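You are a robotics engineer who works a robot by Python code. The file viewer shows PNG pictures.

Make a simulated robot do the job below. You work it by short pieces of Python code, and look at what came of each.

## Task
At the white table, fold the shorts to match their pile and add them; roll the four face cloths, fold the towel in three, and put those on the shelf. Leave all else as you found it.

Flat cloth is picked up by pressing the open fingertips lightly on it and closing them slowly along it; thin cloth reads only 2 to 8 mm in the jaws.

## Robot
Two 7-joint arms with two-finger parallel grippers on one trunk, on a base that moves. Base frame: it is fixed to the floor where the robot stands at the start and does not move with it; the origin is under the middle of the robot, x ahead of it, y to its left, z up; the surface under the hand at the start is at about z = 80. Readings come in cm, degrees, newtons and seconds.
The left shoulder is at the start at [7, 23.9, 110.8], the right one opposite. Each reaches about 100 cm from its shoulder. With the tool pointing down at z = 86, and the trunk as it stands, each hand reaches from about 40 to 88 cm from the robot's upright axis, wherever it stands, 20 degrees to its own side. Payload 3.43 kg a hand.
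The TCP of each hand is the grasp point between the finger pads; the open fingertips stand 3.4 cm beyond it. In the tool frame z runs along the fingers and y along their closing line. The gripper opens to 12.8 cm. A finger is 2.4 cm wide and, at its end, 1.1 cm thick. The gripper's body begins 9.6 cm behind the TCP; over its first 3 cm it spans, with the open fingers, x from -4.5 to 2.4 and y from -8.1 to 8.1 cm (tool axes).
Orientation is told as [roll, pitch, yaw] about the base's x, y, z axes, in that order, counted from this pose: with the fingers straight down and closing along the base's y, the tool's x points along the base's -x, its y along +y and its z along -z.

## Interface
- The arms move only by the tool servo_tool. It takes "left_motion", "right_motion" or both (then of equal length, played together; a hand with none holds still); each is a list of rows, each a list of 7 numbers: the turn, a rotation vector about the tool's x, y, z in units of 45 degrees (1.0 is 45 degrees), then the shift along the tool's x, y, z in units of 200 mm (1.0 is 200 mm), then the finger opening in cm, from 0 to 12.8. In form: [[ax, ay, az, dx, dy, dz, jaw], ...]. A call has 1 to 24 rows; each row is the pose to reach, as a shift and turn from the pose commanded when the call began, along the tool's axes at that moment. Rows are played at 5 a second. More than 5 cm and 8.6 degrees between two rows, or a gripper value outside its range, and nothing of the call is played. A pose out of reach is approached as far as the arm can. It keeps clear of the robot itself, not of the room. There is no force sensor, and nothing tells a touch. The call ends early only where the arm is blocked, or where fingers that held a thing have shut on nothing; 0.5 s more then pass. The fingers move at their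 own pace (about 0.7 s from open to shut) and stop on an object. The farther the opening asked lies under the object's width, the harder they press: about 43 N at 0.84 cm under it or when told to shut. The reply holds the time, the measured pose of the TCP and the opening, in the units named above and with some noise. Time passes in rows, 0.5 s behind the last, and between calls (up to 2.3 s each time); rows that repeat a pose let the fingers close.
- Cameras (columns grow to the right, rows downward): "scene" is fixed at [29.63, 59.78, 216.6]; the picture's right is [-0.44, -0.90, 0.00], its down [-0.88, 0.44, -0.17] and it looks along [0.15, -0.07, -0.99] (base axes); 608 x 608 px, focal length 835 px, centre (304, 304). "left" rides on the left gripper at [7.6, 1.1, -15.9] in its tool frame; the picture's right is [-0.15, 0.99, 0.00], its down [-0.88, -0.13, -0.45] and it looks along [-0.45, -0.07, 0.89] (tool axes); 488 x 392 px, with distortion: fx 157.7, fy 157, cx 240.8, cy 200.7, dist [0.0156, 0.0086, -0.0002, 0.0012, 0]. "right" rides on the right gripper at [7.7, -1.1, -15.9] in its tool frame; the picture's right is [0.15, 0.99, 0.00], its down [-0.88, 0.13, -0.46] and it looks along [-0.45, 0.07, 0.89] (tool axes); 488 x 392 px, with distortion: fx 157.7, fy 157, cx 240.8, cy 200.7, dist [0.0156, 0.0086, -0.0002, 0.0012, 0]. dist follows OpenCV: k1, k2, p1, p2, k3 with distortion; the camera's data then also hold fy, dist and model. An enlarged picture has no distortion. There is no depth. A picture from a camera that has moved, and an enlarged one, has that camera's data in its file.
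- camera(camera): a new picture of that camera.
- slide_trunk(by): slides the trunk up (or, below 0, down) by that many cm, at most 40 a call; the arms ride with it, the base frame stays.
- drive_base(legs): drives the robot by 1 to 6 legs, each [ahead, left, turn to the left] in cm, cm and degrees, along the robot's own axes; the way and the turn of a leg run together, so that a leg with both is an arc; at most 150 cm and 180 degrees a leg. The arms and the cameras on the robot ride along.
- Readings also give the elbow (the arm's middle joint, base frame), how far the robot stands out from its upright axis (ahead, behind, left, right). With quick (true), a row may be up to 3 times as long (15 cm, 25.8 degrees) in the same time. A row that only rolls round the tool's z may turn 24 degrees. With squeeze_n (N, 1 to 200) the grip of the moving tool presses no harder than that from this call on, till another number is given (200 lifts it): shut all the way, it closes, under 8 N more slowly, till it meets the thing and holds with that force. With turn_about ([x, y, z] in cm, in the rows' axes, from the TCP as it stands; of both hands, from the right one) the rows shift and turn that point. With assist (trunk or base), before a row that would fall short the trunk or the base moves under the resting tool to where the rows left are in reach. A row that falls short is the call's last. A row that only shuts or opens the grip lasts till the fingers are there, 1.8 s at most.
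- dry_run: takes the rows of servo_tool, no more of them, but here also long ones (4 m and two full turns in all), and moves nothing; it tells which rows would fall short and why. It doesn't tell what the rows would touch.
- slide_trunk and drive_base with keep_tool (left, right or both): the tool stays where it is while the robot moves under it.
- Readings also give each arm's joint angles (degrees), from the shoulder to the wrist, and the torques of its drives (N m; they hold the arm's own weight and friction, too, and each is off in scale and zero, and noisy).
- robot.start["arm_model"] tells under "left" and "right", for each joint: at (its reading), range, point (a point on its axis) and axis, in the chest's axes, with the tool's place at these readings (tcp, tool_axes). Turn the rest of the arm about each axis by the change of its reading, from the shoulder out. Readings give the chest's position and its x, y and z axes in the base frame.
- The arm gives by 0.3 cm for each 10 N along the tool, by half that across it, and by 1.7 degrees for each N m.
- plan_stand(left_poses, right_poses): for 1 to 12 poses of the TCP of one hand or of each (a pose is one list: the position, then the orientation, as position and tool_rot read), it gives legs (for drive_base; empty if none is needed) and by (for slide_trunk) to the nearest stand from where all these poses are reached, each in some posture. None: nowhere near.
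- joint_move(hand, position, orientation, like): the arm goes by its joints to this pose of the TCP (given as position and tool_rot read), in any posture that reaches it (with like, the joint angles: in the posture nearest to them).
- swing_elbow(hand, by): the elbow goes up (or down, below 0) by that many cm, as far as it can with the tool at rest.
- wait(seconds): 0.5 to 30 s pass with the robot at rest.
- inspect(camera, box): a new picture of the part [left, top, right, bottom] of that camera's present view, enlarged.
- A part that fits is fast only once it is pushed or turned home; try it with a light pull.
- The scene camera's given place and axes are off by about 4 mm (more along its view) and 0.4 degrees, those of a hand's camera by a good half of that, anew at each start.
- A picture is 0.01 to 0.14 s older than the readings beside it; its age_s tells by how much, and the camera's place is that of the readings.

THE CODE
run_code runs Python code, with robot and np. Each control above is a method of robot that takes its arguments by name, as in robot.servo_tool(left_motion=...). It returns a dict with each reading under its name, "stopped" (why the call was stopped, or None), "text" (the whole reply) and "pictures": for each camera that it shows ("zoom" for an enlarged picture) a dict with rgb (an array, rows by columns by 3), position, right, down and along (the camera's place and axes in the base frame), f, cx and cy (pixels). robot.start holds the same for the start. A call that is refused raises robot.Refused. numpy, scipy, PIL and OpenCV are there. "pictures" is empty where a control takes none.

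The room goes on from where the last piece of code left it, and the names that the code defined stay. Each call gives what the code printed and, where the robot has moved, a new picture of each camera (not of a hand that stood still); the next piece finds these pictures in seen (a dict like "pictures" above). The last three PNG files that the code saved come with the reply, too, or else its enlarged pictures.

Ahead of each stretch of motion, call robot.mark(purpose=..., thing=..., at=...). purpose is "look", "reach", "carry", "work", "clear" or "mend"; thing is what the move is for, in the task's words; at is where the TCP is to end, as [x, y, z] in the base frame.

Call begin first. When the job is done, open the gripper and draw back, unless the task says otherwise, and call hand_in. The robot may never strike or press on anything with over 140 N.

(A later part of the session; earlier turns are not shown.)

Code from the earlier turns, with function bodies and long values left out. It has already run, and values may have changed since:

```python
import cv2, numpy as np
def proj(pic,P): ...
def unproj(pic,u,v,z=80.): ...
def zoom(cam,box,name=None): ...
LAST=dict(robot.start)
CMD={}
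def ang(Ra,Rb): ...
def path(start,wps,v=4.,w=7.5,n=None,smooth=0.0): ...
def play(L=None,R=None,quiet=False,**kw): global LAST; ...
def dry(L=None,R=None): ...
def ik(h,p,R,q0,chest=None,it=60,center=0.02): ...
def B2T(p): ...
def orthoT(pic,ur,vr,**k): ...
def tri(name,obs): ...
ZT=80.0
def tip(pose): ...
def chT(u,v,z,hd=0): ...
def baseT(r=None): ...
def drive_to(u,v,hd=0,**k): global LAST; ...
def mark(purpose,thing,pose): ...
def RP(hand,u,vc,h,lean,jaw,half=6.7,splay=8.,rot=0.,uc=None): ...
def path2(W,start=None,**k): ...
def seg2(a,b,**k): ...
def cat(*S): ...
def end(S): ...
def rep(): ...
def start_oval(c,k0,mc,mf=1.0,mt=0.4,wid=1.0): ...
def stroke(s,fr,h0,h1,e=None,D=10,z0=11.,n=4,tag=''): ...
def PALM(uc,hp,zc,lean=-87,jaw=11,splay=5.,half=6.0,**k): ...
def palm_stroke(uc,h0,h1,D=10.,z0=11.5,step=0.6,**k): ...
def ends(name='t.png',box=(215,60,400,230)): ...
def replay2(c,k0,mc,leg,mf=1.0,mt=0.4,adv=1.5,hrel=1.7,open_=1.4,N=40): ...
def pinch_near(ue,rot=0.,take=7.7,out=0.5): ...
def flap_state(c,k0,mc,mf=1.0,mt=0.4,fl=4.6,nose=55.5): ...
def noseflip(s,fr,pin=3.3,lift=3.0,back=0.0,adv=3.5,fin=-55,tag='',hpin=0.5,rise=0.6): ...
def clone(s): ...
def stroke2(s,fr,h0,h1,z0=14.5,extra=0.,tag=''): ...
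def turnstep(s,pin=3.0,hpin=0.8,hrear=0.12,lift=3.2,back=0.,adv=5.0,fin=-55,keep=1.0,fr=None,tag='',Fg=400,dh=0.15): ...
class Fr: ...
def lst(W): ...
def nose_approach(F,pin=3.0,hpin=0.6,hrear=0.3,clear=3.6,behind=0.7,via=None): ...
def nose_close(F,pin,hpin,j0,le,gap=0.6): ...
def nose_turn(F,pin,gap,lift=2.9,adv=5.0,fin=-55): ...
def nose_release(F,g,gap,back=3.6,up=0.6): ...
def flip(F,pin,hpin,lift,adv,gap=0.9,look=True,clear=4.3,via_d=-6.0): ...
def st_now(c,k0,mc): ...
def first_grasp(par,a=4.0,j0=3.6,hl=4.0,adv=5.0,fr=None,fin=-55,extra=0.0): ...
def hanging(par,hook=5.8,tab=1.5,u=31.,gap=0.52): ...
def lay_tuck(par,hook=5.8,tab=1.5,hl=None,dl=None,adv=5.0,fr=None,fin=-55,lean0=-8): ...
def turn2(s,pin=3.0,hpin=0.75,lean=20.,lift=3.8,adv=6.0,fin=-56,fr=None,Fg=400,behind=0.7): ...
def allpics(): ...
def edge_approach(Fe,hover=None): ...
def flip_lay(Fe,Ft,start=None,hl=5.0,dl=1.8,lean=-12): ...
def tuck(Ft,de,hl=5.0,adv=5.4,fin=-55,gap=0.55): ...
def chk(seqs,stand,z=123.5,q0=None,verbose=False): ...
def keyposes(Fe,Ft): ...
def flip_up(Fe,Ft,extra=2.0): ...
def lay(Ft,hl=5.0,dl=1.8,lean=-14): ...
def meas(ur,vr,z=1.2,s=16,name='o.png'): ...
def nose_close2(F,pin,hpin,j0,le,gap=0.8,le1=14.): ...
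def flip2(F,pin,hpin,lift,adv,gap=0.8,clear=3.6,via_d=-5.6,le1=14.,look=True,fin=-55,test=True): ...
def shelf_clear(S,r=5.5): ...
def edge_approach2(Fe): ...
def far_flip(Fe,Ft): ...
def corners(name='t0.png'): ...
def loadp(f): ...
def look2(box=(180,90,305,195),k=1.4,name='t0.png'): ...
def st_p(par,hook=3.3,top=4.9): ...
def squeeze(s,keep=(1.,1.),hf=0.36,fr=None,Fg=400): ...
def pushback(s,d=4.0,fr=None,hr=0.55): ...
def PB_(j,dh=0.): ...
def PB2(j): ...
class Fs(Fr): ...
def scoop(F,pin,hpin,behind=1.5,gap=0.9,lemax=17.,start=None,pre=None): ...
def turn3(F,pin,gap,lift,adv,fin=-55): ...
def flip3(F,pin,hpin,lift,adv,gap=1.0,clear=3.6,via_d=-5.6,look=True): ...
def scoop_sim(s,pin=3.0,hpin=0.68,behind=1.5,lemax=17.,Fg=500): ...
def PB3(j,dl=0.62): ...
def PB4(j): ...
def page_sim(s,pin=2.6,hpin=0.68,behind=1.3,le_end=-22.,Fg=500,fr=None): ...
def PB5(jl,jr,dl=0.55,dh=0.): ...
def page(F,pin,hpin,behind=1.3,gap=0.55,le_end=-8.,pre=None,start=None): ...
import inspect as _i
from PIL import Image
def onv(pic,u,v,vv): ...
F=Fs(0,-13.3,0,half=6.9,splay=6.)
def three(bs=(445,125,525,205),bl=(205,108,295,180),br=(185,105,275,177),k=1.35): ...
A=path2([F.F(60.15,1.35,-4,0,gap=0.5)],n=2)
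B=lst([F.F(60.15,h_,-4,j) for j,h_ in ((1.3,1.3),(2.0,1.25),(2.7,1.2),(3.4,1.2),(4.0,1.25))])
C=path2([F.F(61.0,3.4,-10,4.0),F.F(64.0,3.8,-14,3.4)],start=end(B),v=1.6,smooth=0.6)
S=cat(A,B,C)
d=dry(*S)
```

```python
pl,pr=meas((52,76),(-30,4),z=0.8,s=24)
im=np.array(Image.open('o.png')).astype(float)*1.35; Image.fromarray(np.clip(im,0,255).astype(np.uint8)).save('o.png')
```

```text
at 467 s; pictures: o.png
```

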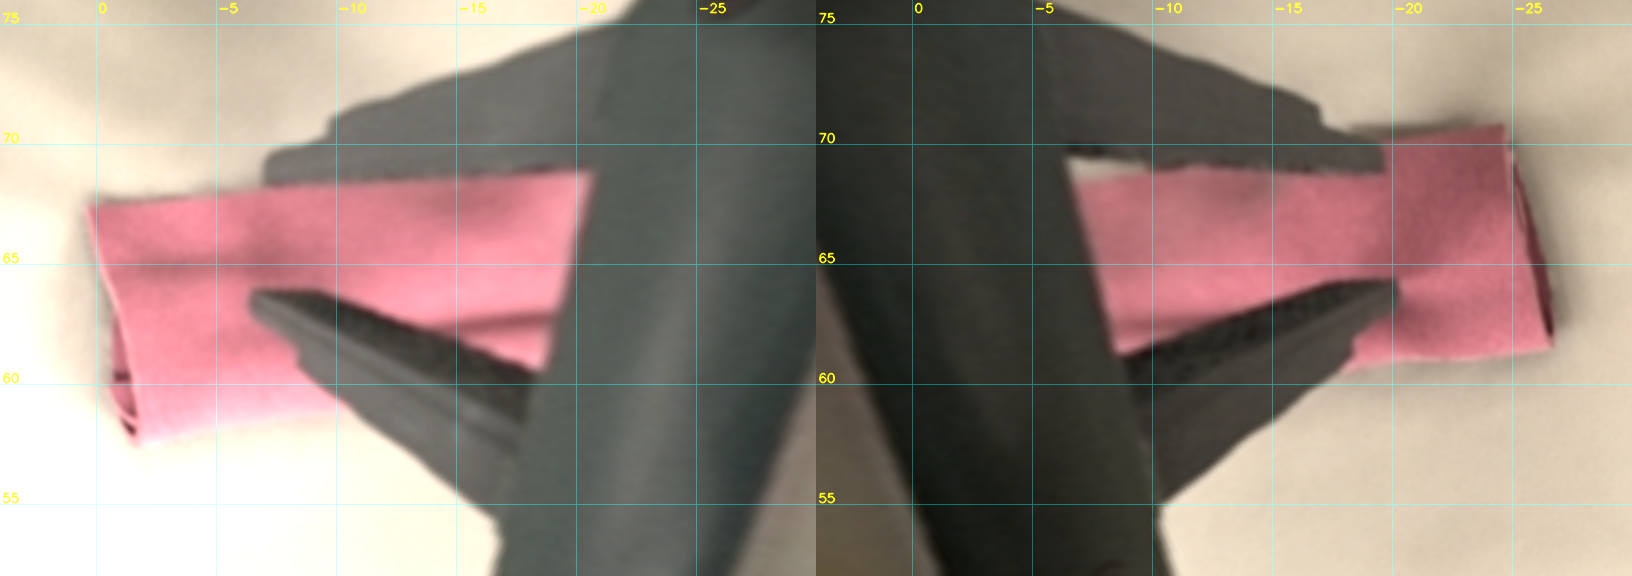

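```python
Fe=Fs(69.0,-11.6,6.6,half=6.0,splay=8.)
def arm_shelf(S,stand,z):
    ch=chT(stand[0],stand[1],z,stand[2]); out=[]
    for i,h in enumerate(('left','right')):
        q=np.array(LAST[h+'_joint angles'],float); m=99; e=0
        for p_ in S[i]:
            q,ep,er,pts=ik(h,p_[0],p_[1],q,ch,it=30); e=max(e,ep)
            E=B2T(pts[3]); Wr=B2T(p_[0]-23.6*p_[1][:,2])
            for t in np.linspace(0,1,15):
                w=Wr+(E-Wr)*t; hh=w[2]-80
                du=max(67-w[0],0); dh=max(36-hh,hh-38,0); dv=max(w[1]+1.5,-79-w[1],0)
                m=min(m,np.sqrt(du*du+dh*dh+dv*dv)-5.5)
        out.append((round(m,1),round(e,1),np.round(E).tolist()))
    return out
for le in (2,-2):
    S=path2([Fe.F(-2.6,2.0,le-3,3.2),Fe.F(-2.6,0.17,le,3.2)],v=1.5)
    print(le,dry(*S)['text'][:150].replace('\n',' | '),shelf_clear(S),arm_shelf(S,baseT(),123.5),arm_shelf(S,(-5,-13.3,0),123.5),arm_shelf(S,baseT(),113.5))
```

```text
every row is in reach
2 every row is in reach 1.3 [(np.float64(1.6), 0.0, [38.0, 13.0, 111.0]), (np.float64(1.3), 0.0, [38.0, -31.0, 113.0])] [(np.float64(1.6), 0.0, [42.0, 19.0, 111.0]), (np.float64(1.3), 0.0, [43.0, -41.0, 111.0])] [(np.float64(1.6), 0.0, [39.0, 16.0, 108.0]), (np.float64(1.3), 0.0, [40.0, -36.0, 108.0])]
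every row is in reach
-2 every row is in reach 1.7 [(np.float64(2.2), 0.0, [38.0, 16.0, 111.0]), (np.float64(1.7), 0.0, [38.0, -37.0, 112.0])] [(np.float64(2.2), 0.0, [41.0, 21.0, 111.0]), (np.float64(1.7), 0.0, [42.0, -43.0, 111.0])] [(np.float64(2.2), 0.0, [39.0, 18.0, 108.0]), (np.float64(1.7), 0.0, [40.0, -39.0, 108.0])]
at 467 s; pictures: scene
```

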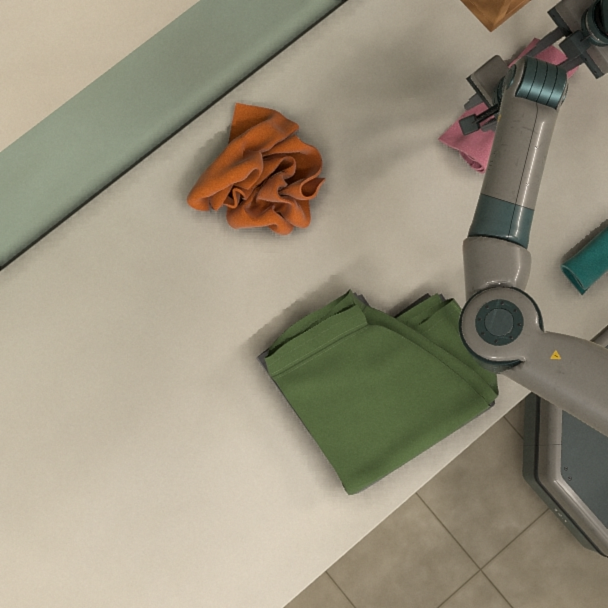

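```python
Fe=Fs(69.05,-11.7,6.6,half=6.0,splay=8.)
def both(a,b): return (a[0],b[1])
jL,jR=3.2,2.8
def GG(fL,fR,dh=0.,dl=0.,cmd=None):
    return both(Fe.F(-2.6,0.2+dh,2+dl,fL if cmd is None else cmd,gap=max(fL,0.4)),Fe.F(-2.1,0.5+dh,7+dl,fR if cmd is None else cmd,gap=max(fR,0.4)))
A=path2([GG(jL,jR,1.9,-11),GG(jL,jR,0.6,-2)],v=1.4,w=5,smooth=0.5); A=cat(A,seg2(end(A),GG(jL,jR),n=2))
B=lst([GG(jL+(1.3-jL)*t,jR+(1.3-jR)*t) for t in (0.25,0.5,0.75,1.0)]+[GG(0.65,0.65),GG(0.4,0.4,cmd=0),GG(0.4,0.4,cmd=0),GG(0.4,0.4,cmd=0)])
S=cat(A,B); d=dry(*S); print(d['text'][:200],shelf_clear(S),arm_shelf(S,baseT(),123.5))
if 'short' not in d['text'] and shelf_clear(S)>1.4:
    mark('mend','face cloths',S[1][-1]); play(*S,quiet=True,squeeze_n=12); rep(); _=three(bs=(425,105,515,195),bl=(180,105,290,193),br=(195,102,305,190))
```

```text
right hand would fall short: row 6, 7, 8, 9, 10, 11, 12, 13, 14 (row 6: the arm is stretched; short by 0.6 cm and 2.0 degrees; the last pose is in reach with the trunk moved by -5.0 cm; with assist the robot looks for a place from which the rows are in reach)
right hand would fall short: row 6, 7, 8, 9, 10, 11, 12, 13, 14 (row 6: the arm is stretched; short by 0.6 cm and 2.0 degrees; the last pose is in reach with the trunk moved by -5.0 cm; with assist th 1.2 [(np.float64(2.6), 0.0, [38.0, 15.0, 111.0]), (np.float64(1.2), 2.5, [38.0, -27.0, 115.0])]
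at 467 s; pictures: scene
```

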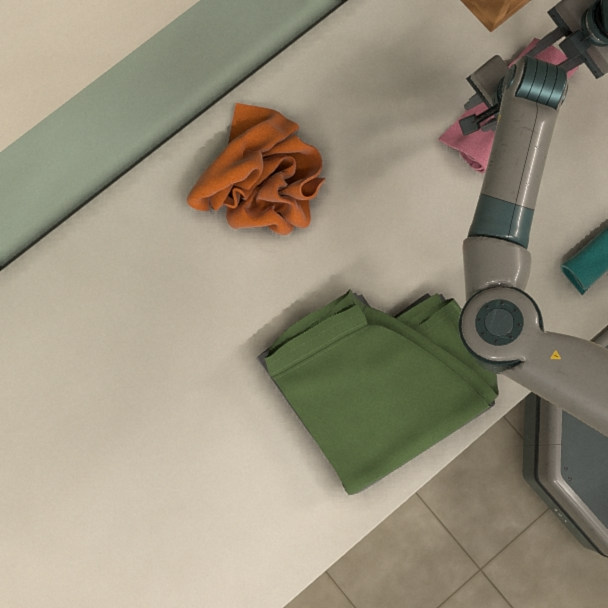

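```python
mark('mend','face cloths',S[1][-1]); b=baseT(); drive_to(b[0]+3.0,b[1],b[2])
A=path2([GG(jL,jR,1.7,-12),GG(jL,jR,0.5,-2)],v=1.4,w=5,smooth=0.5); A=cat(A,seg2(end(A),GG(jL,jR),n=2))
S=cat(A,B); d=dry(*S); print(d['text'][:200],shelf_clear(S),arm_shelf(S,baseT(),123.5))
if 'short' not in d['text'] and shelf_clear(S)>1.25:
    play(*S,quiet=True,squeeze_n=12); rep(); _=three(bs=(425,105,515,195),bl=(180,105,290,193),br=(195,102,305,190))
```

```text
left [67.25, 10.19, 87.62] [14.2, -5.9, -77.7] gap 3.41 err [0. 0. 0.] 0.0 q [72.1, 19.8, -79.2, 77.1, 64.2, -77.5, -34.2] elb [33.5, 31.3, 111.4]
right [70.66, -3.85, 87.62] [-14.0, -6.0, 105.3] gap 3.42 err [0. 0. 0.] 0.0 q [72.6, 20.7, -80.1, 77.5, 65.2, -76.8, -34.5] elb [50.4, -38.1, 111.7]
t 468.1 base [-3.19, -14.01, 13.7] chest [-2.8, -14.05, 123.43] stopped None
baseT [ -6.4 -12.9   0. ]
every row is in reach
every row is in reach 1.2 [(np.float64(2.5), 0.0, [40.0, 19.0, 111.0]), (np.float64(1.2), 0.0, [42.0, -36.0, 112.0])]
at 468 s; pictures: scene, right, left
```

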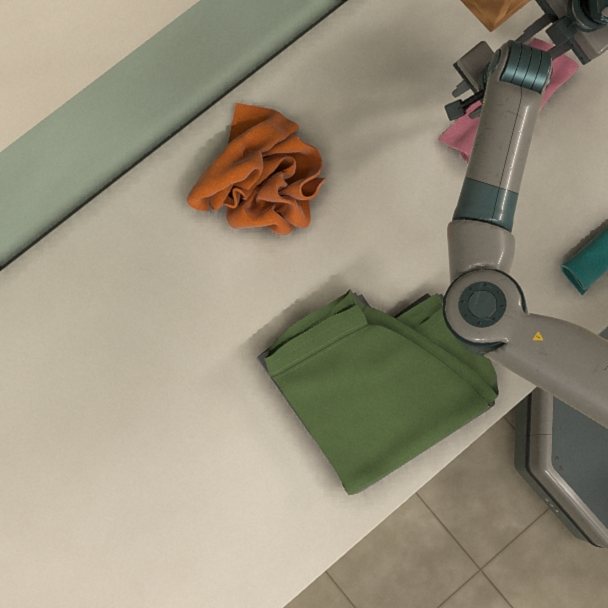

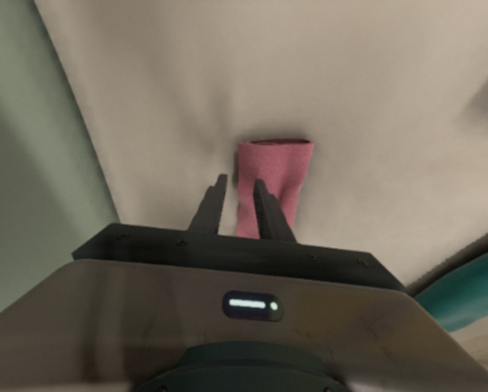

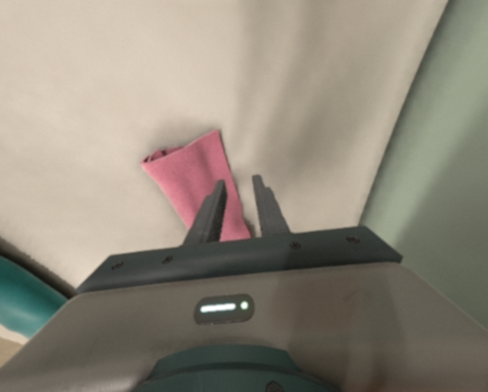

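```python
A=path2([GG(jL,jR,1.2,-15),GG(jL,jR,0.35,-5)],v=1.2,w=5,smooth=0.4); A=cat(A,seg2(end(A),GG(jL,jR),n=2))
S=cat(A,B); d=dry(*S); print(d['text'][:200],shelf_clear(S),[shelf_clear(([p],)) for p in S[1]])
if 'short' not in d['text'] and shelf_clear(S)>1.25:
    play(*S,quiet=True,squeeze_n=12); rep(); _=three(bs=(425,105,515,195),bl=(180,105,290,193),br=(195,102,305,190))
```

```text
every row is in reach
every row is in reach 1.8 [np.float64(1.8), np.float64(1.8), np.float64(2.2), np.float64(2.5), np.float64(3.0), np.float64(3.3), np.float64(3.6), np.float64(3.6), np.float64(3.6), np.float64(3.6), np.float64(3.5), np.float64(3.5), np.float64(3.5), np.float64(3.5), np.float64(3.5)]
tips [array([66.  , -6.05,  0.46]), array([ 67.92, -17.78,   0.92])] gaps 0.3 0.0
at 471 s; pictures: scene, right, left, t0.png
```

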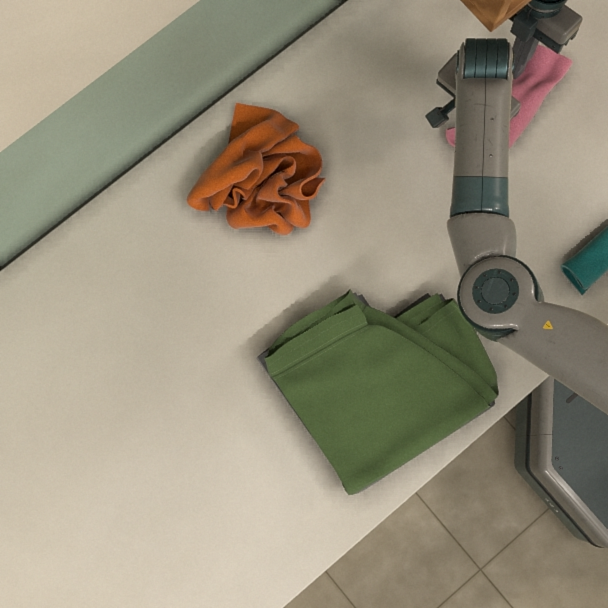

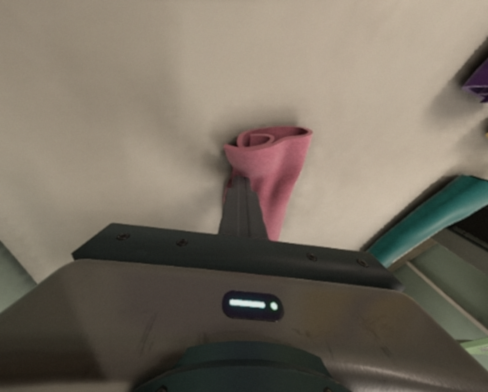

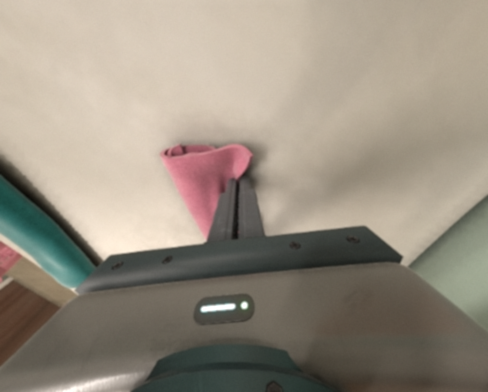

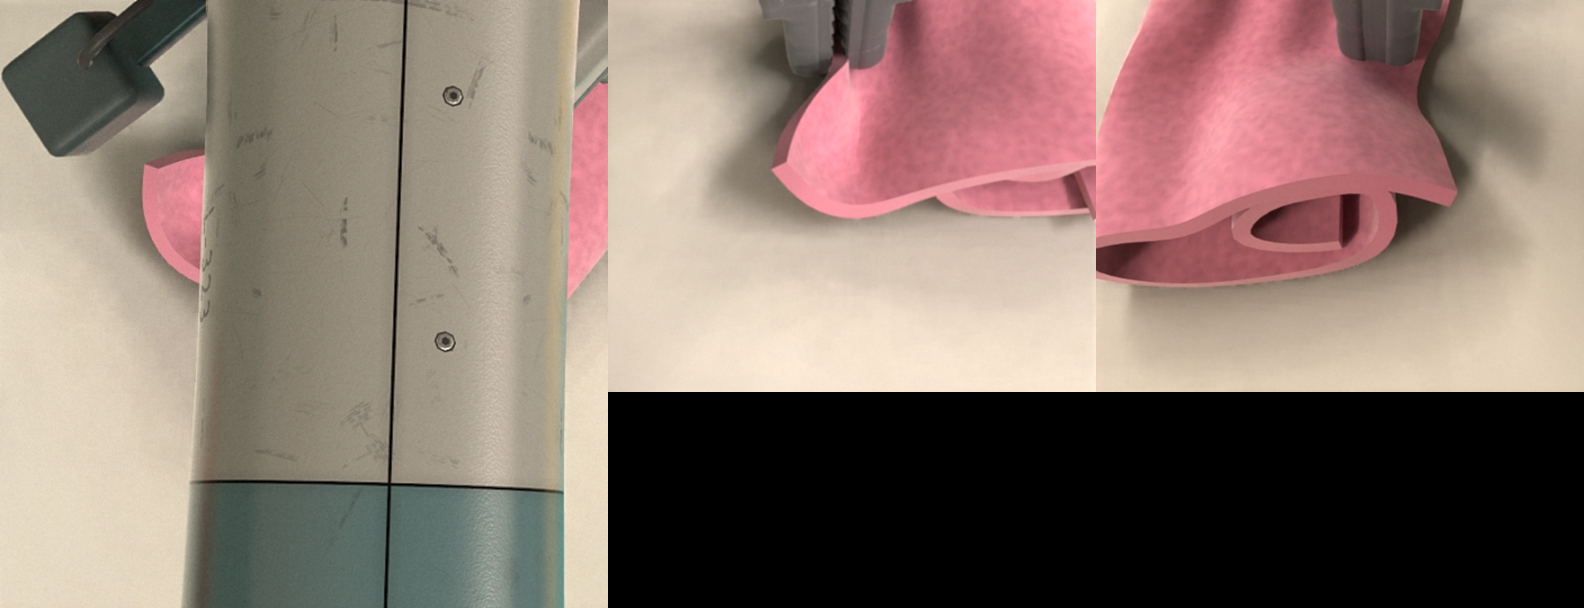

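```python
L=path(CMD['left'],[Fe.P(-2.8,1.2,-10,0)[0],Fe.P(-3.6,3.0,-16,0)[0],Fe.P(-5.6,5.6,-20,0)[0]],v=1.0,w=5,smooth=0.6)
R=path(CMD['right'],[Fe.P(-1.9,1.3,-10,1.0)[1],Fe.P(-1.9,3.0,-20,3.0)[1],Fe.P(-2.6,6.2,-26,4.0)[1]],n=len(L),smooth=0.6)
S=(L,R); d=dry(*S); print(d['text'][:200],shelf_clear(S),[shelf_clear(([p],)) for p in S[1]],max(ang(a[1],b[1]) for a,b in zip([CMD['right']]+R,R)))
if 'short' not in d['text'] and shelf_clear(S)>1.25:
    mark('mend','face cloths',L[-1]); play(*S,quiet=True); rep(); _=three(bs=(440,40,600,200),bl=(180,105,290,193),br=(195,102,305,190))
```

```text
every row is in reach
every row is in reach 2.9 [np.float64(3.2), np.float64(3.0), np.float64(2.9), np.float64(3.1), np.float64(3.7), np.float64(4.4), np.float64(5.4), np.float64(6.1), np.float64(7.0)] 4.031805419241588
tips [array([62.85, -6.35,  5.54]), array([ 67.21, -17.99,   6.18])] gaps 0.29 4.03
at 474 s; pictures: scene, right, left, t0.png
```

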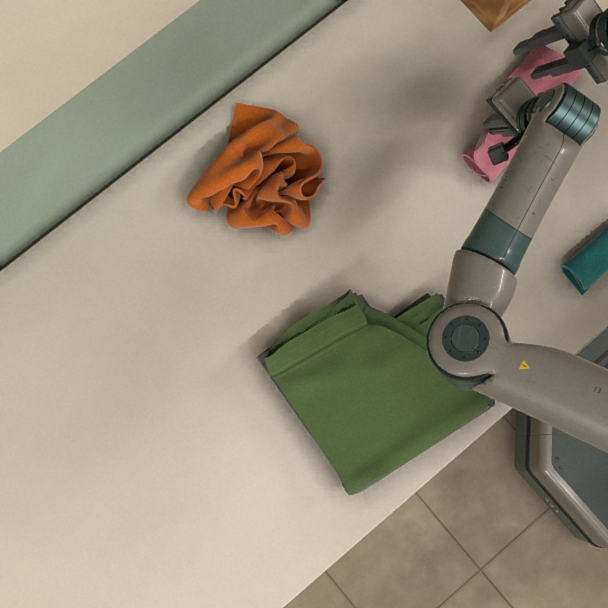

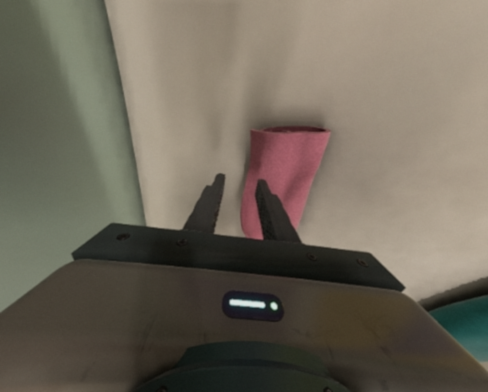

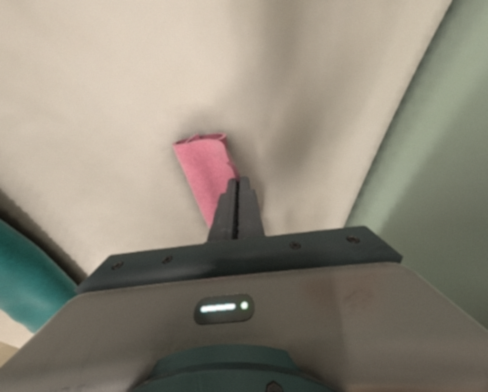

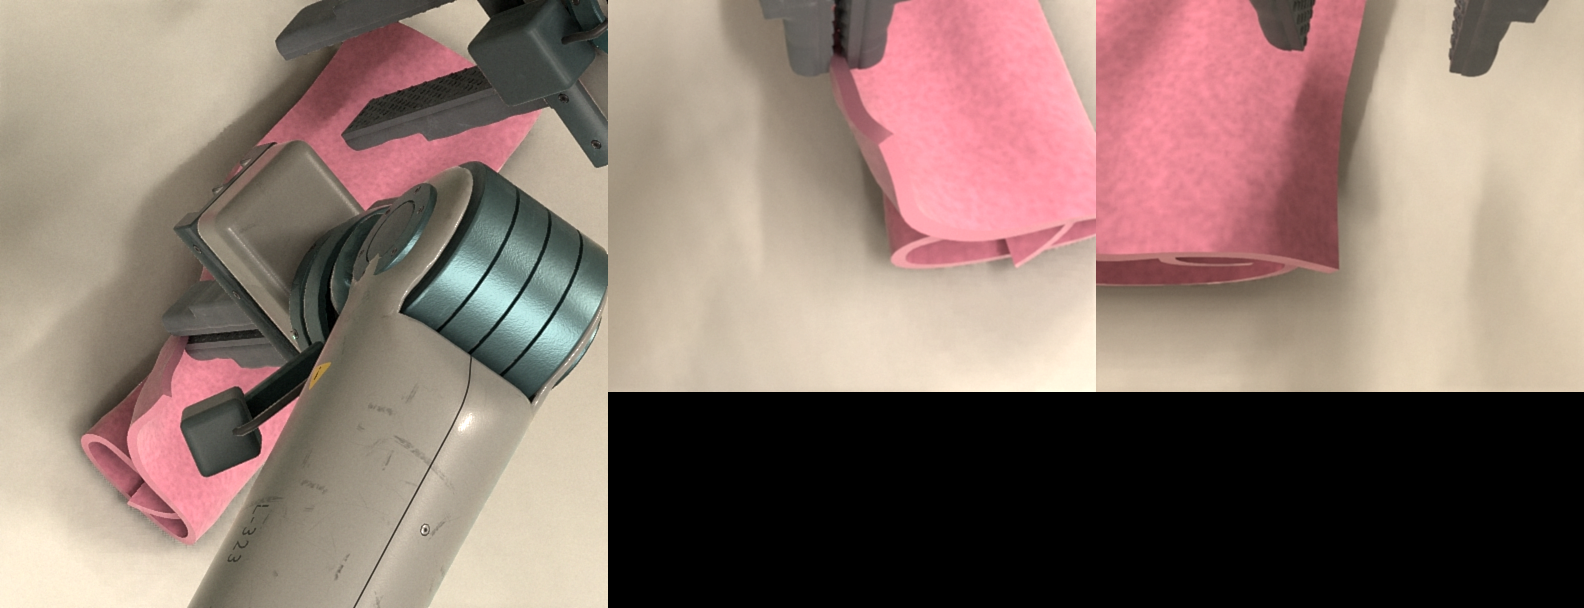

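```python
zs=zoom('scene',(490,30,590,130)); zl=zoom('left',(170,160,270,240)); zr=zoom('right',(190,120,340,240))
ims=[Image.fromarray(np.clip(z['rgb']*1.35,0,255).astype(np.uint8)) for z in (zs,zl,zr)]
W=Image.new('RGB',(608+488*2,608)); W.paste(ims[0],(0,0)); W.paste(ims[1],(608,0)); W.paste(ims[2],(608+488,0)); W.save('t0.png')
```

```text
at 474 s; pictures: t0.png
```

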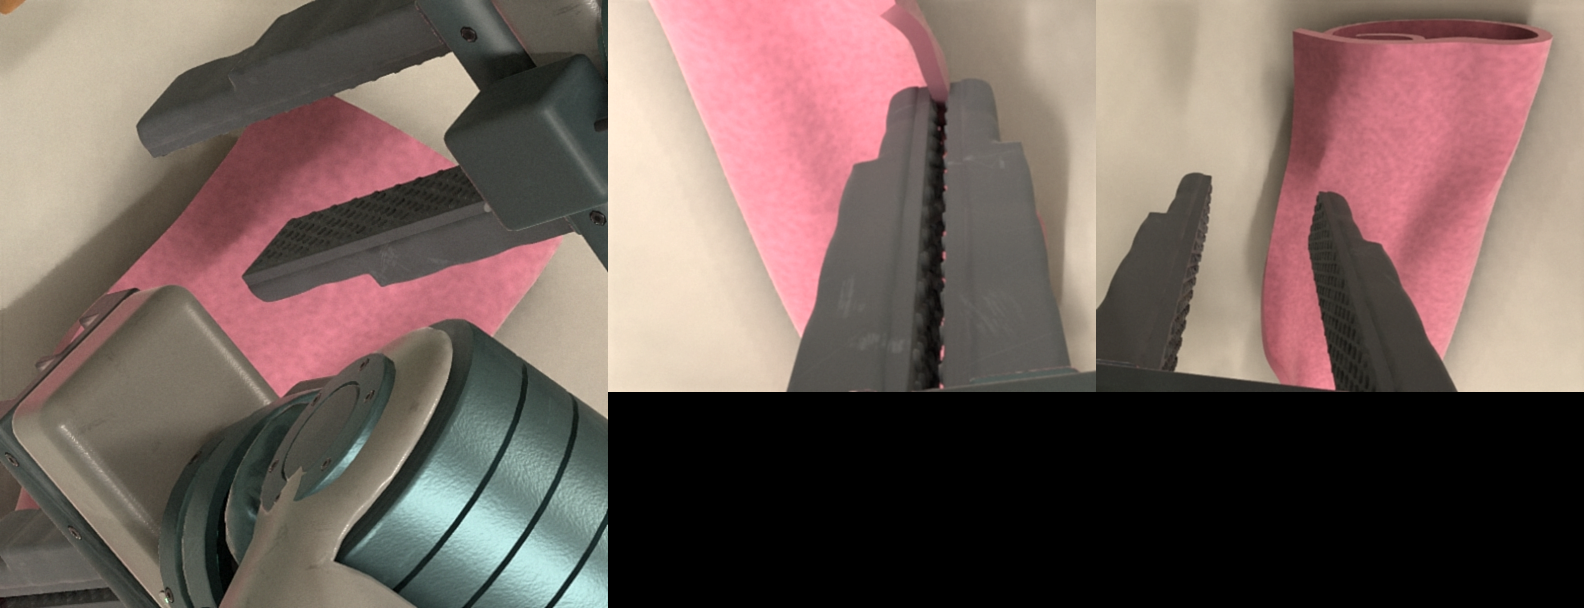

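```python
def match(picA,ptsA,picB,curveB,hs=np.arange(0,12,0.05)):
    C=np.array(curveB,float); D=np.vstack([np.linspace(a,b,40) for a,b in zip(C[:-1],C[1:])]); out=[]
    for p in ptsA:
        P=np.array([unproj(picA,p[0],p[1],ZT+h) for h in hs]); q=proj(picB,P)
        dd=np.linalg.norm(q[:,None]-D[None],axis=2).min(1); i=dd.argmin(); out.append(np.r_[B2T(P[i])-[0,0,ZT],dd[i],dd[min(i+20,len(dd)-1)]])
    return np.round(np.array(out),2)
print(match(zs,[(237,143),(200,188),(160,240),(110,290)],zr,[(x-1096,y) for x,y in [(1294,32),(1293,110),(1287,175),(1275,230),(1263,300),(1265,350),(1280,385)]]))
```

```text
[[ 6.907e+01 -2.136e+01  1.700e+00  4.000e-02  8.470e+00]
 [ 6.878e+01 -1.977e+01  1.450e+00  3.500e-01  7.110e+00]
 [ 6.834e+01 -1.781e+01  1.500e+00  1.400e-01  4.810e+00]
 [ 6.812e+01 -1.569e+01  1.550e+00  3.000e-01  4.440e+00]]
at 474 s; pictures: none, as the robot has not moved
```

```python
Fe2=Fs(69.05,-11.7,6.6,half=5.0,splay=11.)
L=path(CMD['left'],[Fe.P(-7.2,8.6,-18,0)[0],Fe.P(-9.2,10.4,-16,0)[0]],v=1.2,w=5,smooth=0.6)
R=path(CMD['right'],[Fe2.P(-4.2,8.6,-26,4.0)[1]],n=len(L))
S=(L,R); d=dry(*S); print(d['text'][:200],shelf_clear(S))
if 'short' not in d['text'] and shelf_clear(S)>1.25:
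    mark('mend','face cloths',L[-1]); play(*S,quiet=True); rep()
    zs=zoom('scene',(470,20,608,158)); zl=zoom('left',(150,110,310,240)); zr=zoom('right',(170,110,330,240))
    ims=[Image.fromarray(np.clip(z['rgb']*1.35,0,255).astype(np.uint8)) for z in (zs,zl,zr)]
    W=Image.new('RGB',(608+488*2,608)); W.paste(ims[0],(0,0)); W.paste(ims[1],(608,0)); W.paste(ims[2],(608+488,0)); W.save('t0.png')
```

```text
every row is in reach
every row is in reach 7.0
tips [array([59.22, -6.79, 10.41]), array([ 65.42, -17.17,   8.55])] gaps 0.29 4.03
at 476 s; pictures: scene, right, left, t0.png
```

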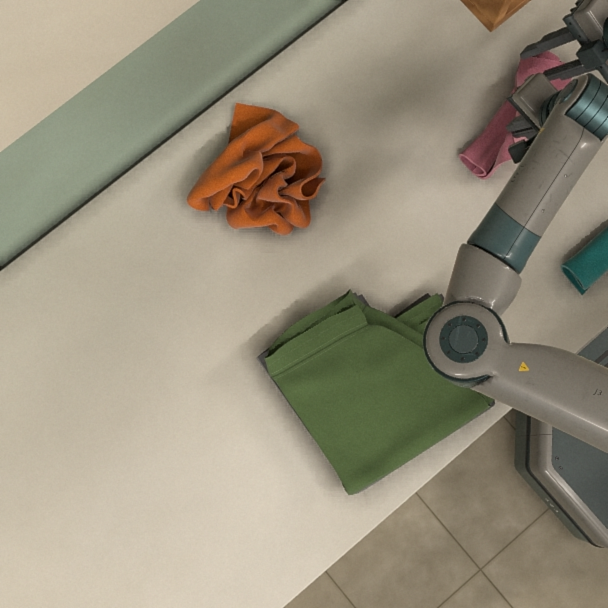

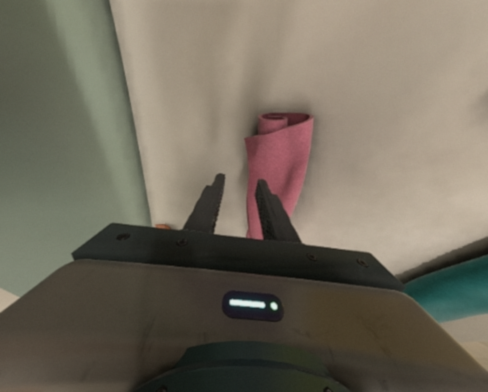

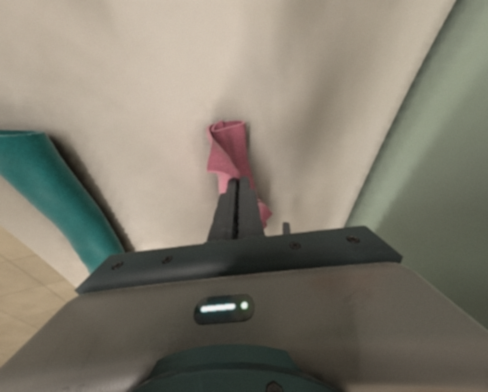

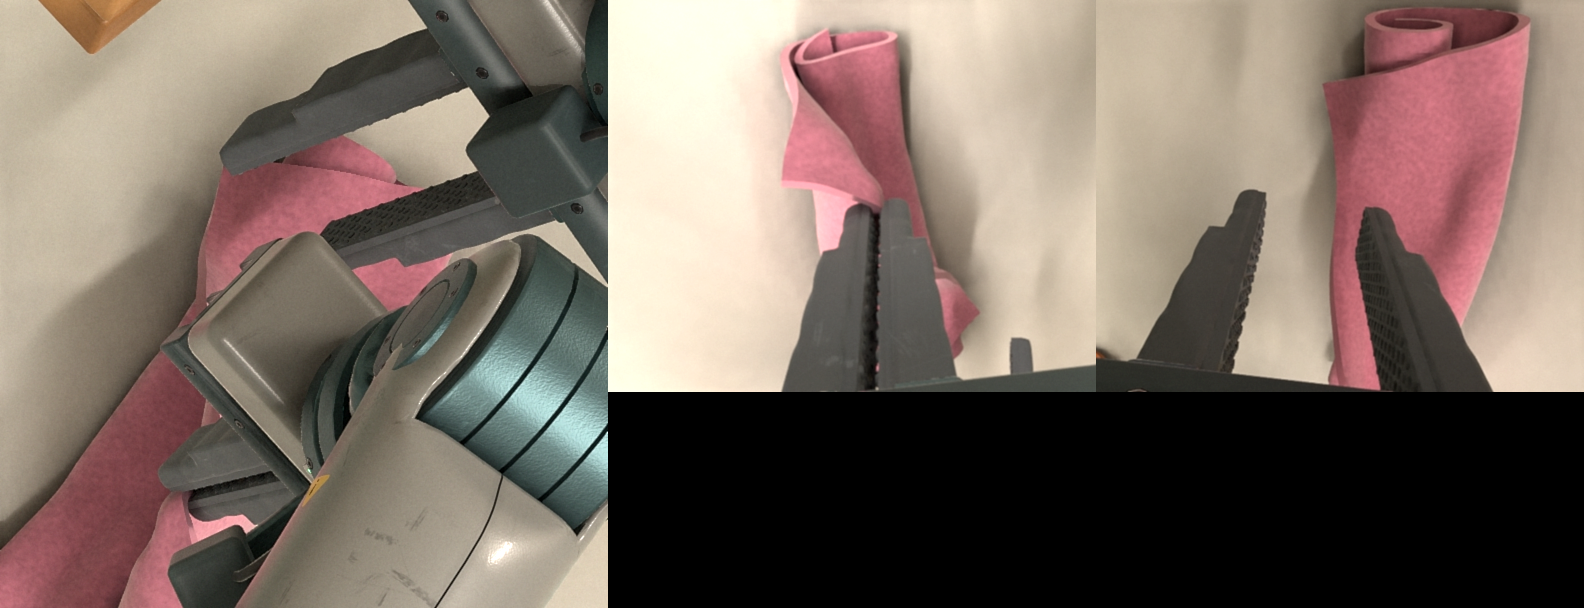

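```python
C=tri('corner',[(zl,978-608,313),(zr,1324-1096,85)])
print(match(zs,[(222,170),(212,215),(200,262),(197,295)],zr,[(x-1096,y) for x,y in [(1324,85),(1333,130),(1337,180),(1333,240),(1330,300),(1334,385)]]))
for p in [(1525,18),(1370,15),(1452,25)]: print(np.round(B2T(unproj(zr,p[0]-1096,p[1],ZT+0.9)),1))
for p in [(785,45),(898,33),(800,60)]: print(np.round(B2T(unproj(zl,p[0]-608,p[1],ZT+0.9)),1))
```

```text
corner [ 69.42 -20.61  81.61] [0.16 0.16]
[[ 69.43 -19.86   1.2    0.07  10.71]
 [ 68.2  -18.06   1.65   0.39   9.23]
 [ 66.9  -15.93   2.55   0.38   6.59]
 [ 65.69 -14.12   4.2    0.39   6.68]]
[ 61.9 -26.3  80.9]
[ 68.5 -24.2  80.9]
[ 64.7 -25.1  80.9]
[57.  -0.5 80.9]
[63.1 -0.3 80.9]
[57.7 -1.2 80.9]
at 476 s; pictures: none, as the robot has not moved
```

```python
L=path(CMD['left'],[Fe.P(-13.5,8.8,-10,0)[0],Fe.P(-17.6,4.6,0,0)[0]],v=1.6,w=5,smooth=1.5)
R=path(CMD['right'],[Fe2.P(-8.5,9.0,-18,4.0)[1]],n=len(L))
S=(L,R); d=dry(*S); print(d['text'][:200],shelf_clear(S))
def three2(bs=(470,20,608,158),bl=(150,110,310,240),br=(170,110,330,240),k=1.35):
    zs=zoom('scene',bs); zl=zoom('left',bl); zr=zoom('right',br)
    ims=[Image.fromarray(np.clip(z['rgb']*k,0,255).astype(np.uint8)) for z in (zs,zl,zr)]
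    W=Image.new('RGB',(608+488*2,608)); W.paste(ims[0],(0,0)); W.paste(ims[1],(608,0)); W.paste(ims[2],(608+488,0)); W.save('t0.png'); return zs,zl,zr
if 'short' not in d['text'] and shelf_clear(S)>1.25:
    mark('mend','face cloths',L[-1]); play(*S,quiet=True); rep(); zs,zl,zr=three2(bs=(450,50,608,208),bl=(190,110,350,240))
```

```text
every row is in reach
every row is in reach 7.5
tips [array([50.92, -7.74,  4.54]), array([ 61.16, -17.66,   8.94])] gaps 0.29 4.03
at 478 s; pictures: scene, right, left, t0.png
```

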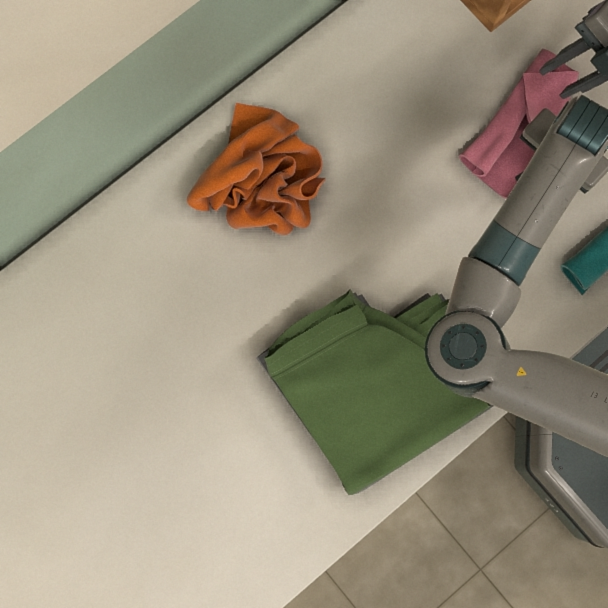

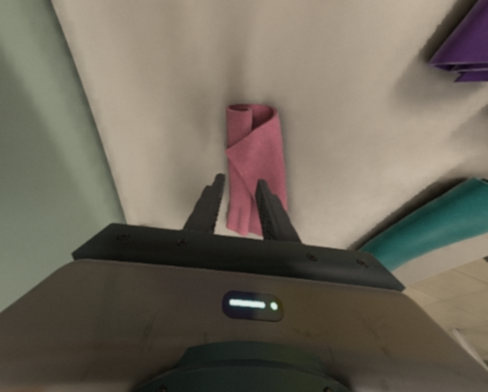

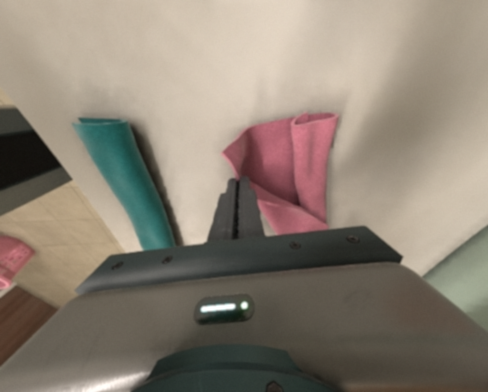

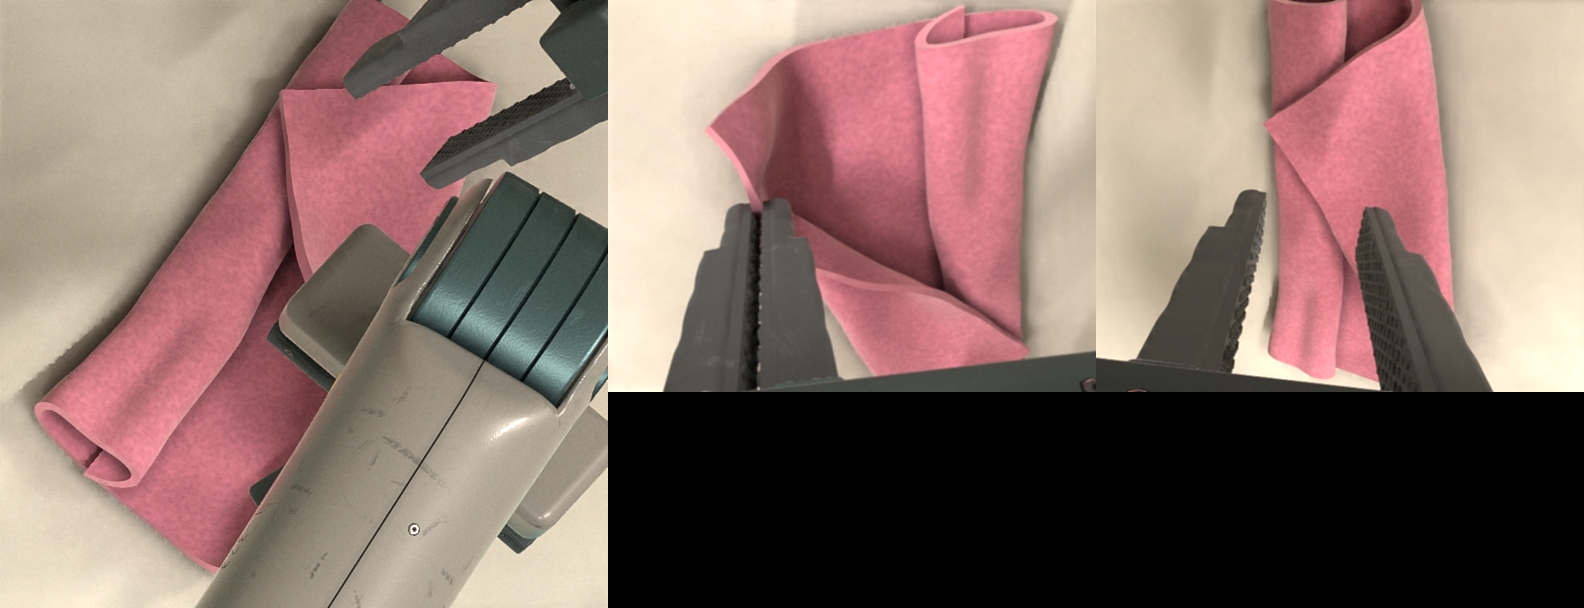

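```python
L=path(CMD['left'],[RP('left',50.2,-7.6,4.0,-50,0,half=0,splay=10,rot=6.6)],v=2,w=7)
R=path(CMD['right'],[RP('right',59.6,-10.8,5.6,4,0,half=0,splay=2,rot=12)],n=len(L))
S=(L,R); d=dry(*S); print(d['text'][:300],shelf_clear(S))
if 'short' not in d['text'] and shelf_clear(S)>1.25:
    mark('mend','face cloths',R[-1]); play(*S,quiet=True); rep(); zs,zl,zr=three2(bs=(450,50,608,208),bl=(190,110,350,240),br=(170,70,350,215))
```

```text
every row is in reach
every row is in reach 0.9
at 478 s; pictures: scene
```

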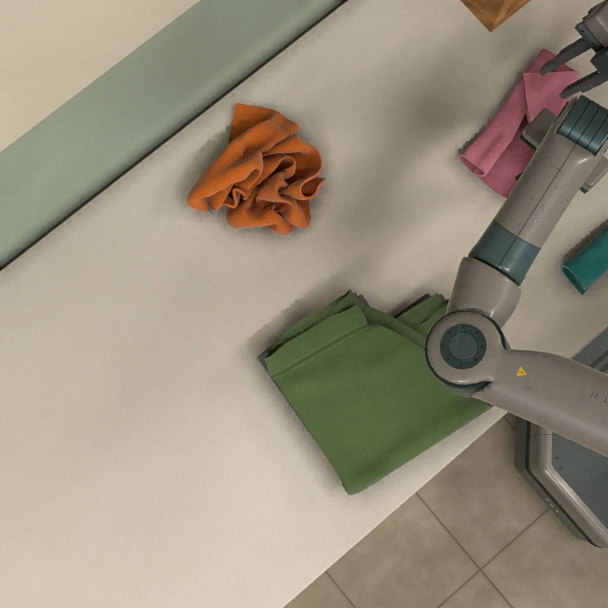

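```python
L=path(CMD['left'],[RP('left',50.2,-7.6,4.0,-50,0,half=0,splay=10,rot=6.6)],v=2,w=7.5)
R=path(CMD['right'],[RP('right',60.6,-16.2,7.6,-11,0.,half=0,splay=9,rot=8),RP('right',59.6,-10.8,5.8,-2,0,half=0,splay=3,rot=12)],n=len(L)+2,smooth=1.)
R=[(p,r,max(0,4-0.9*(i+1))) for i,(p,r,j) in enumerate(R)]
L=L+[L[-1]]*2
def handgap(a,b):
    def pts(p):
        o=[]
        for z0,xs,ys in ((-9.6,(-4.5,2.4),(-8.1,8.1)),(-12.6,(-4.5,2.4),(-8.1,8.1)),(-18,(-4.5,4.5),(-4.5,4.5)),(-23.6,(-5,5),(-5,5)),(3.4,(-1.2,1.2),(-1.2-p[2]/2,1.2+p[2]/2)),(-3,(-1.3,1.3),(-2.5-p[2]/2,2.5+p[2]/2))):
            for x in np.linspace(*xs,4):
                for y in np.linspace(*ys,9): o.append(p[0]+p[1]@np.array([x,y,z0]))
        return np.array(o)
    return round(float(np.linalg.norm(pts(a)[:,None]-pts(b)[None],axis=2).min()),1)
S=(L,R); d=dry(*S); hg=[handgap(a,b) for a,b in zip(L,R)]; print(d['text'][:300],shelf_clear(S),hg)
if 'short' not in d['text'] and shelf_clear(S)>1.25 and min(hg)>2:
    mark('mend','face cloths',R[-1]); play(*S,quiet=True); rep(); zs,zl,zr=three2(bs=(450,50,608,208),bl=(190,110,350,240),br=(170,70,350,215))
```

```text
every row is in reach
every row is in reach 3.2 [6.4, 6.1, 5.5, 4.8, 4.0, 3.2, 3.6, 5.0, 5.1, 5.2]
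tips [array([50.21, -7.61,  3.98]), array([ 59.63, -10.82,   5.76])] gaps 0.29 0.0
at 480 s; pictures: scene, right, left, t0.png
```

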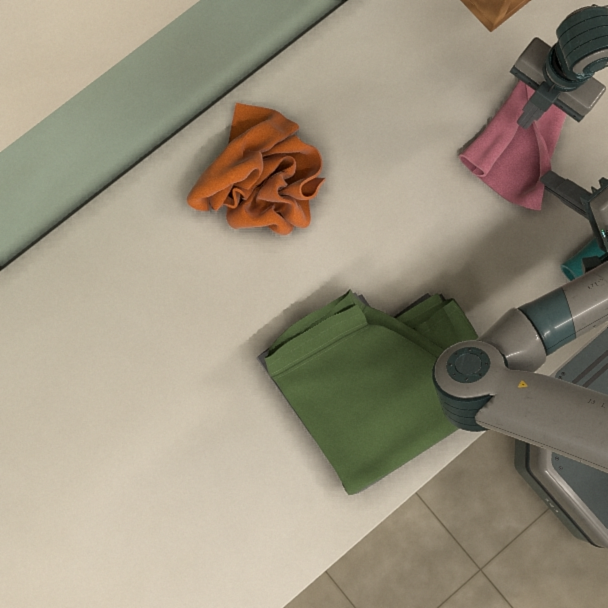

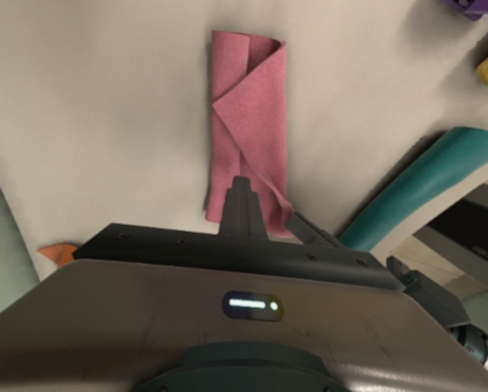

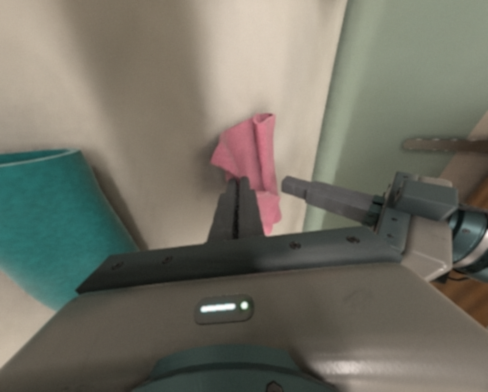

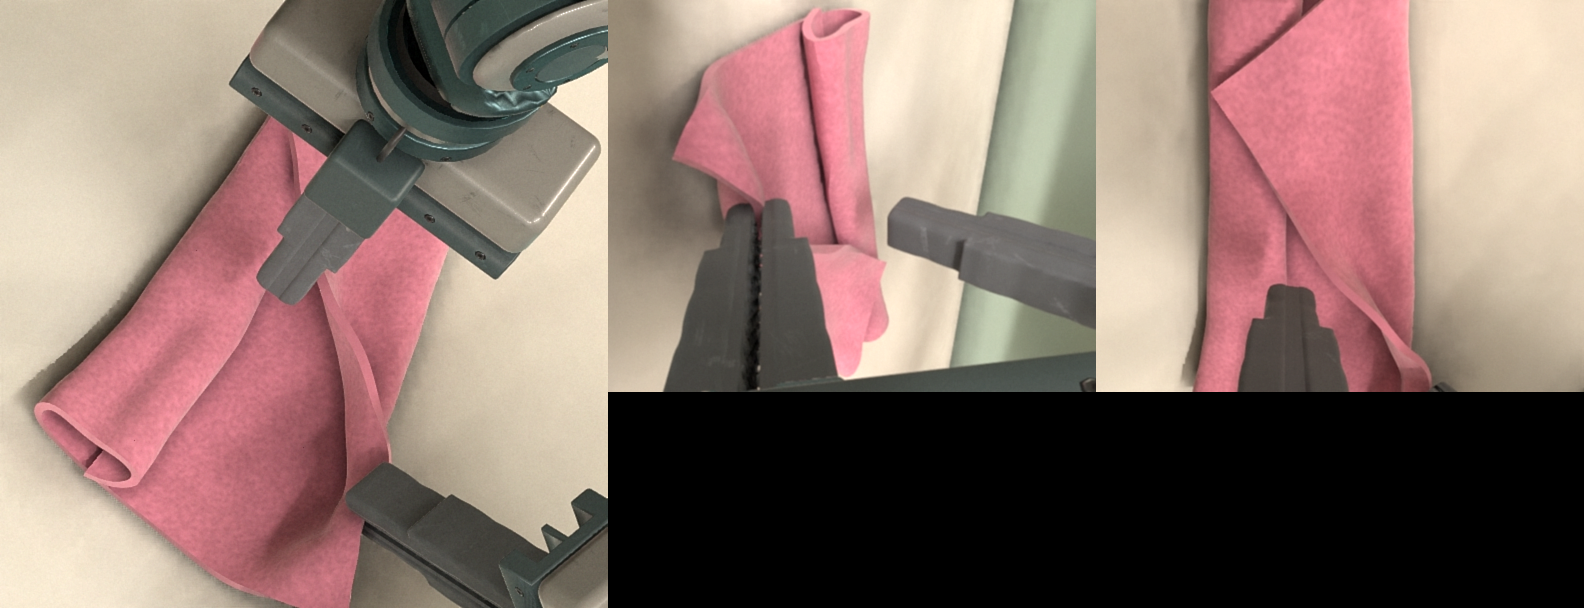

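```python
pr=robot.camera(camera='right')['pictures']['right']; ps=zoom('scene',(450,50,608,208))
o1=orthoT(pr,(44,72),(-30,3),z=ZT+2.0,s=24,grid=5); o2=orthoT(ps,(44,72),(-30,3),z=ZT+2.0,s=24,grid=5)
Image.fromarray(np.clip(np.hstack([o1,o2])*1.3,0,255).astype(np.uint8)).save('o.png')
print(match(zs,[(298,170),(320,285),(335,350),(347,420)],zr,[(x-1096,y) for x,y in [(1213,92),(1250,150),(1288,213),(1320,268),(1360,310),(1390,345),(1405,385)]]))
```

```text
[[ 63.8  -16.29   1.4    0.44   9.47]
 [ 59.04 -12.8    2.65   0.29   9.65]
 [ 56.44 -11.4    2.4    0.07  10.75]
 [ 53.79  -9.9    1.8    0.3    9.22]]
at 480 s; pictures: o.png
```

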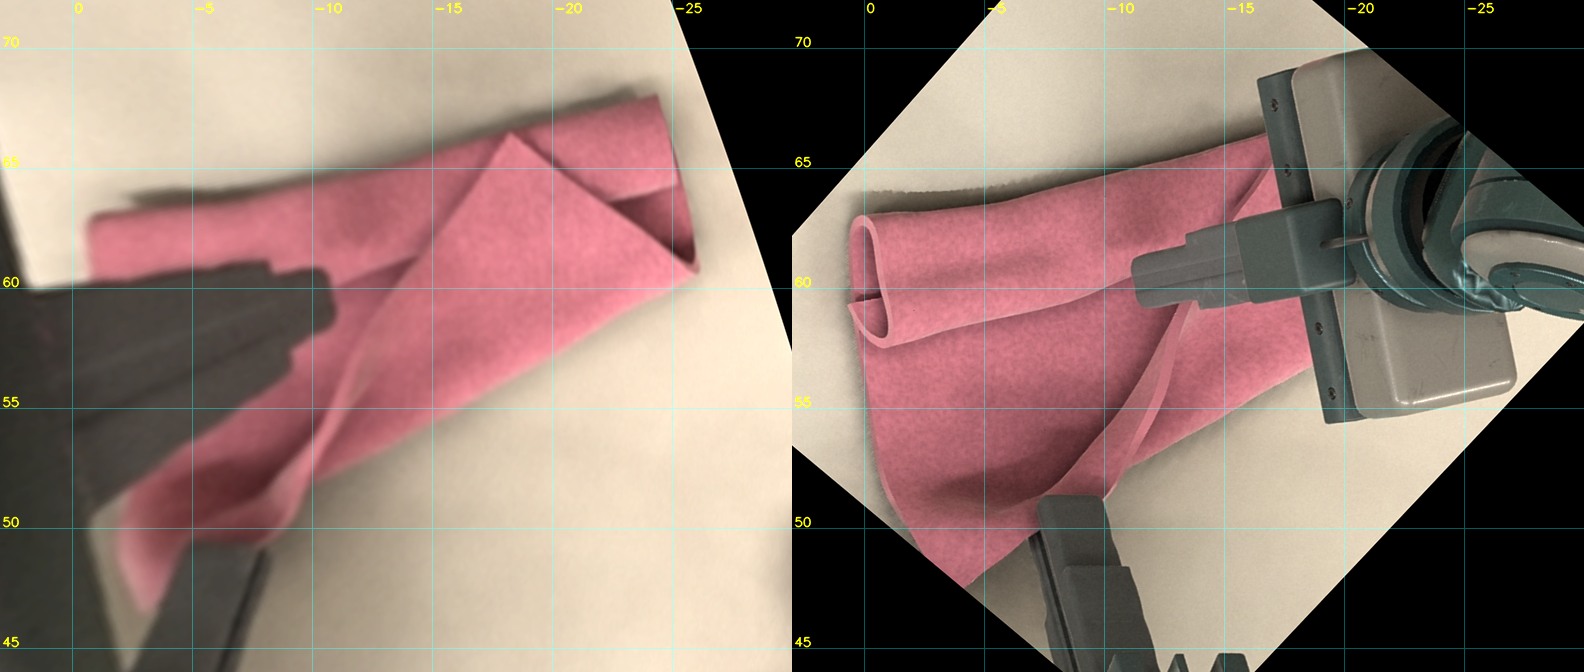

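```python
Q=lambda u,v,h,le=8,sp=1: RP('right',u,v,h,le,0,half=0,splay=sp,rot=14)
R=path(CMD['right'],[Q(58.2,-10.2,2.6,3),Q(58.2,-10.4,0.9,7),Q(59.2,-14.5,0.8),Q(58.2,-18.5,0.8,10),Q(54.5,-22,0.9,12,3),Q(49.0,-24.5,1.1,12,5)],v=1.5,w=5,smooth=0.9)
n=len(R); L=[CMD['left']]*7+path(CMD['left'],[RP('left',49.0,-7.6,2.5,-50,0,half=0,splay=10,rot=6.6)],n=n-7)
S=(L,R); d=dry(*S); hg=[handgap(a,b) for a,b in zip(L,R)]; print(n,d['text'][:300],shelf_clear(S),hg)
if 'short' not in d['text'] and shelf_clear(S)>1.25 and min(hg)>2:
    mark('mend','face cloths',R[-1]); play(*S,quiet=True); rep(); zs,zl,zr=three2(bs=(450,50,608,208),bl=(190,110,350,240),br=(140,110,300,240))
```

```text
every row is in reach
18 every row is in reach 3.4 [5.0, 5.0, 5.0, 6.0, 6.5, 6.9, 7.4, 7.8, 8.4, 8.9, 9.2, 9.6, 10.1, 10.4, 10.8, 11.1, 11.4, 11.8]
tips [array([49.05, -7.62,  2.46]), array([ 48.99, -24.52,   1.06])] gaps 0.29 0.0
at 484 s; pictures: scene, right, left, t0.png
```

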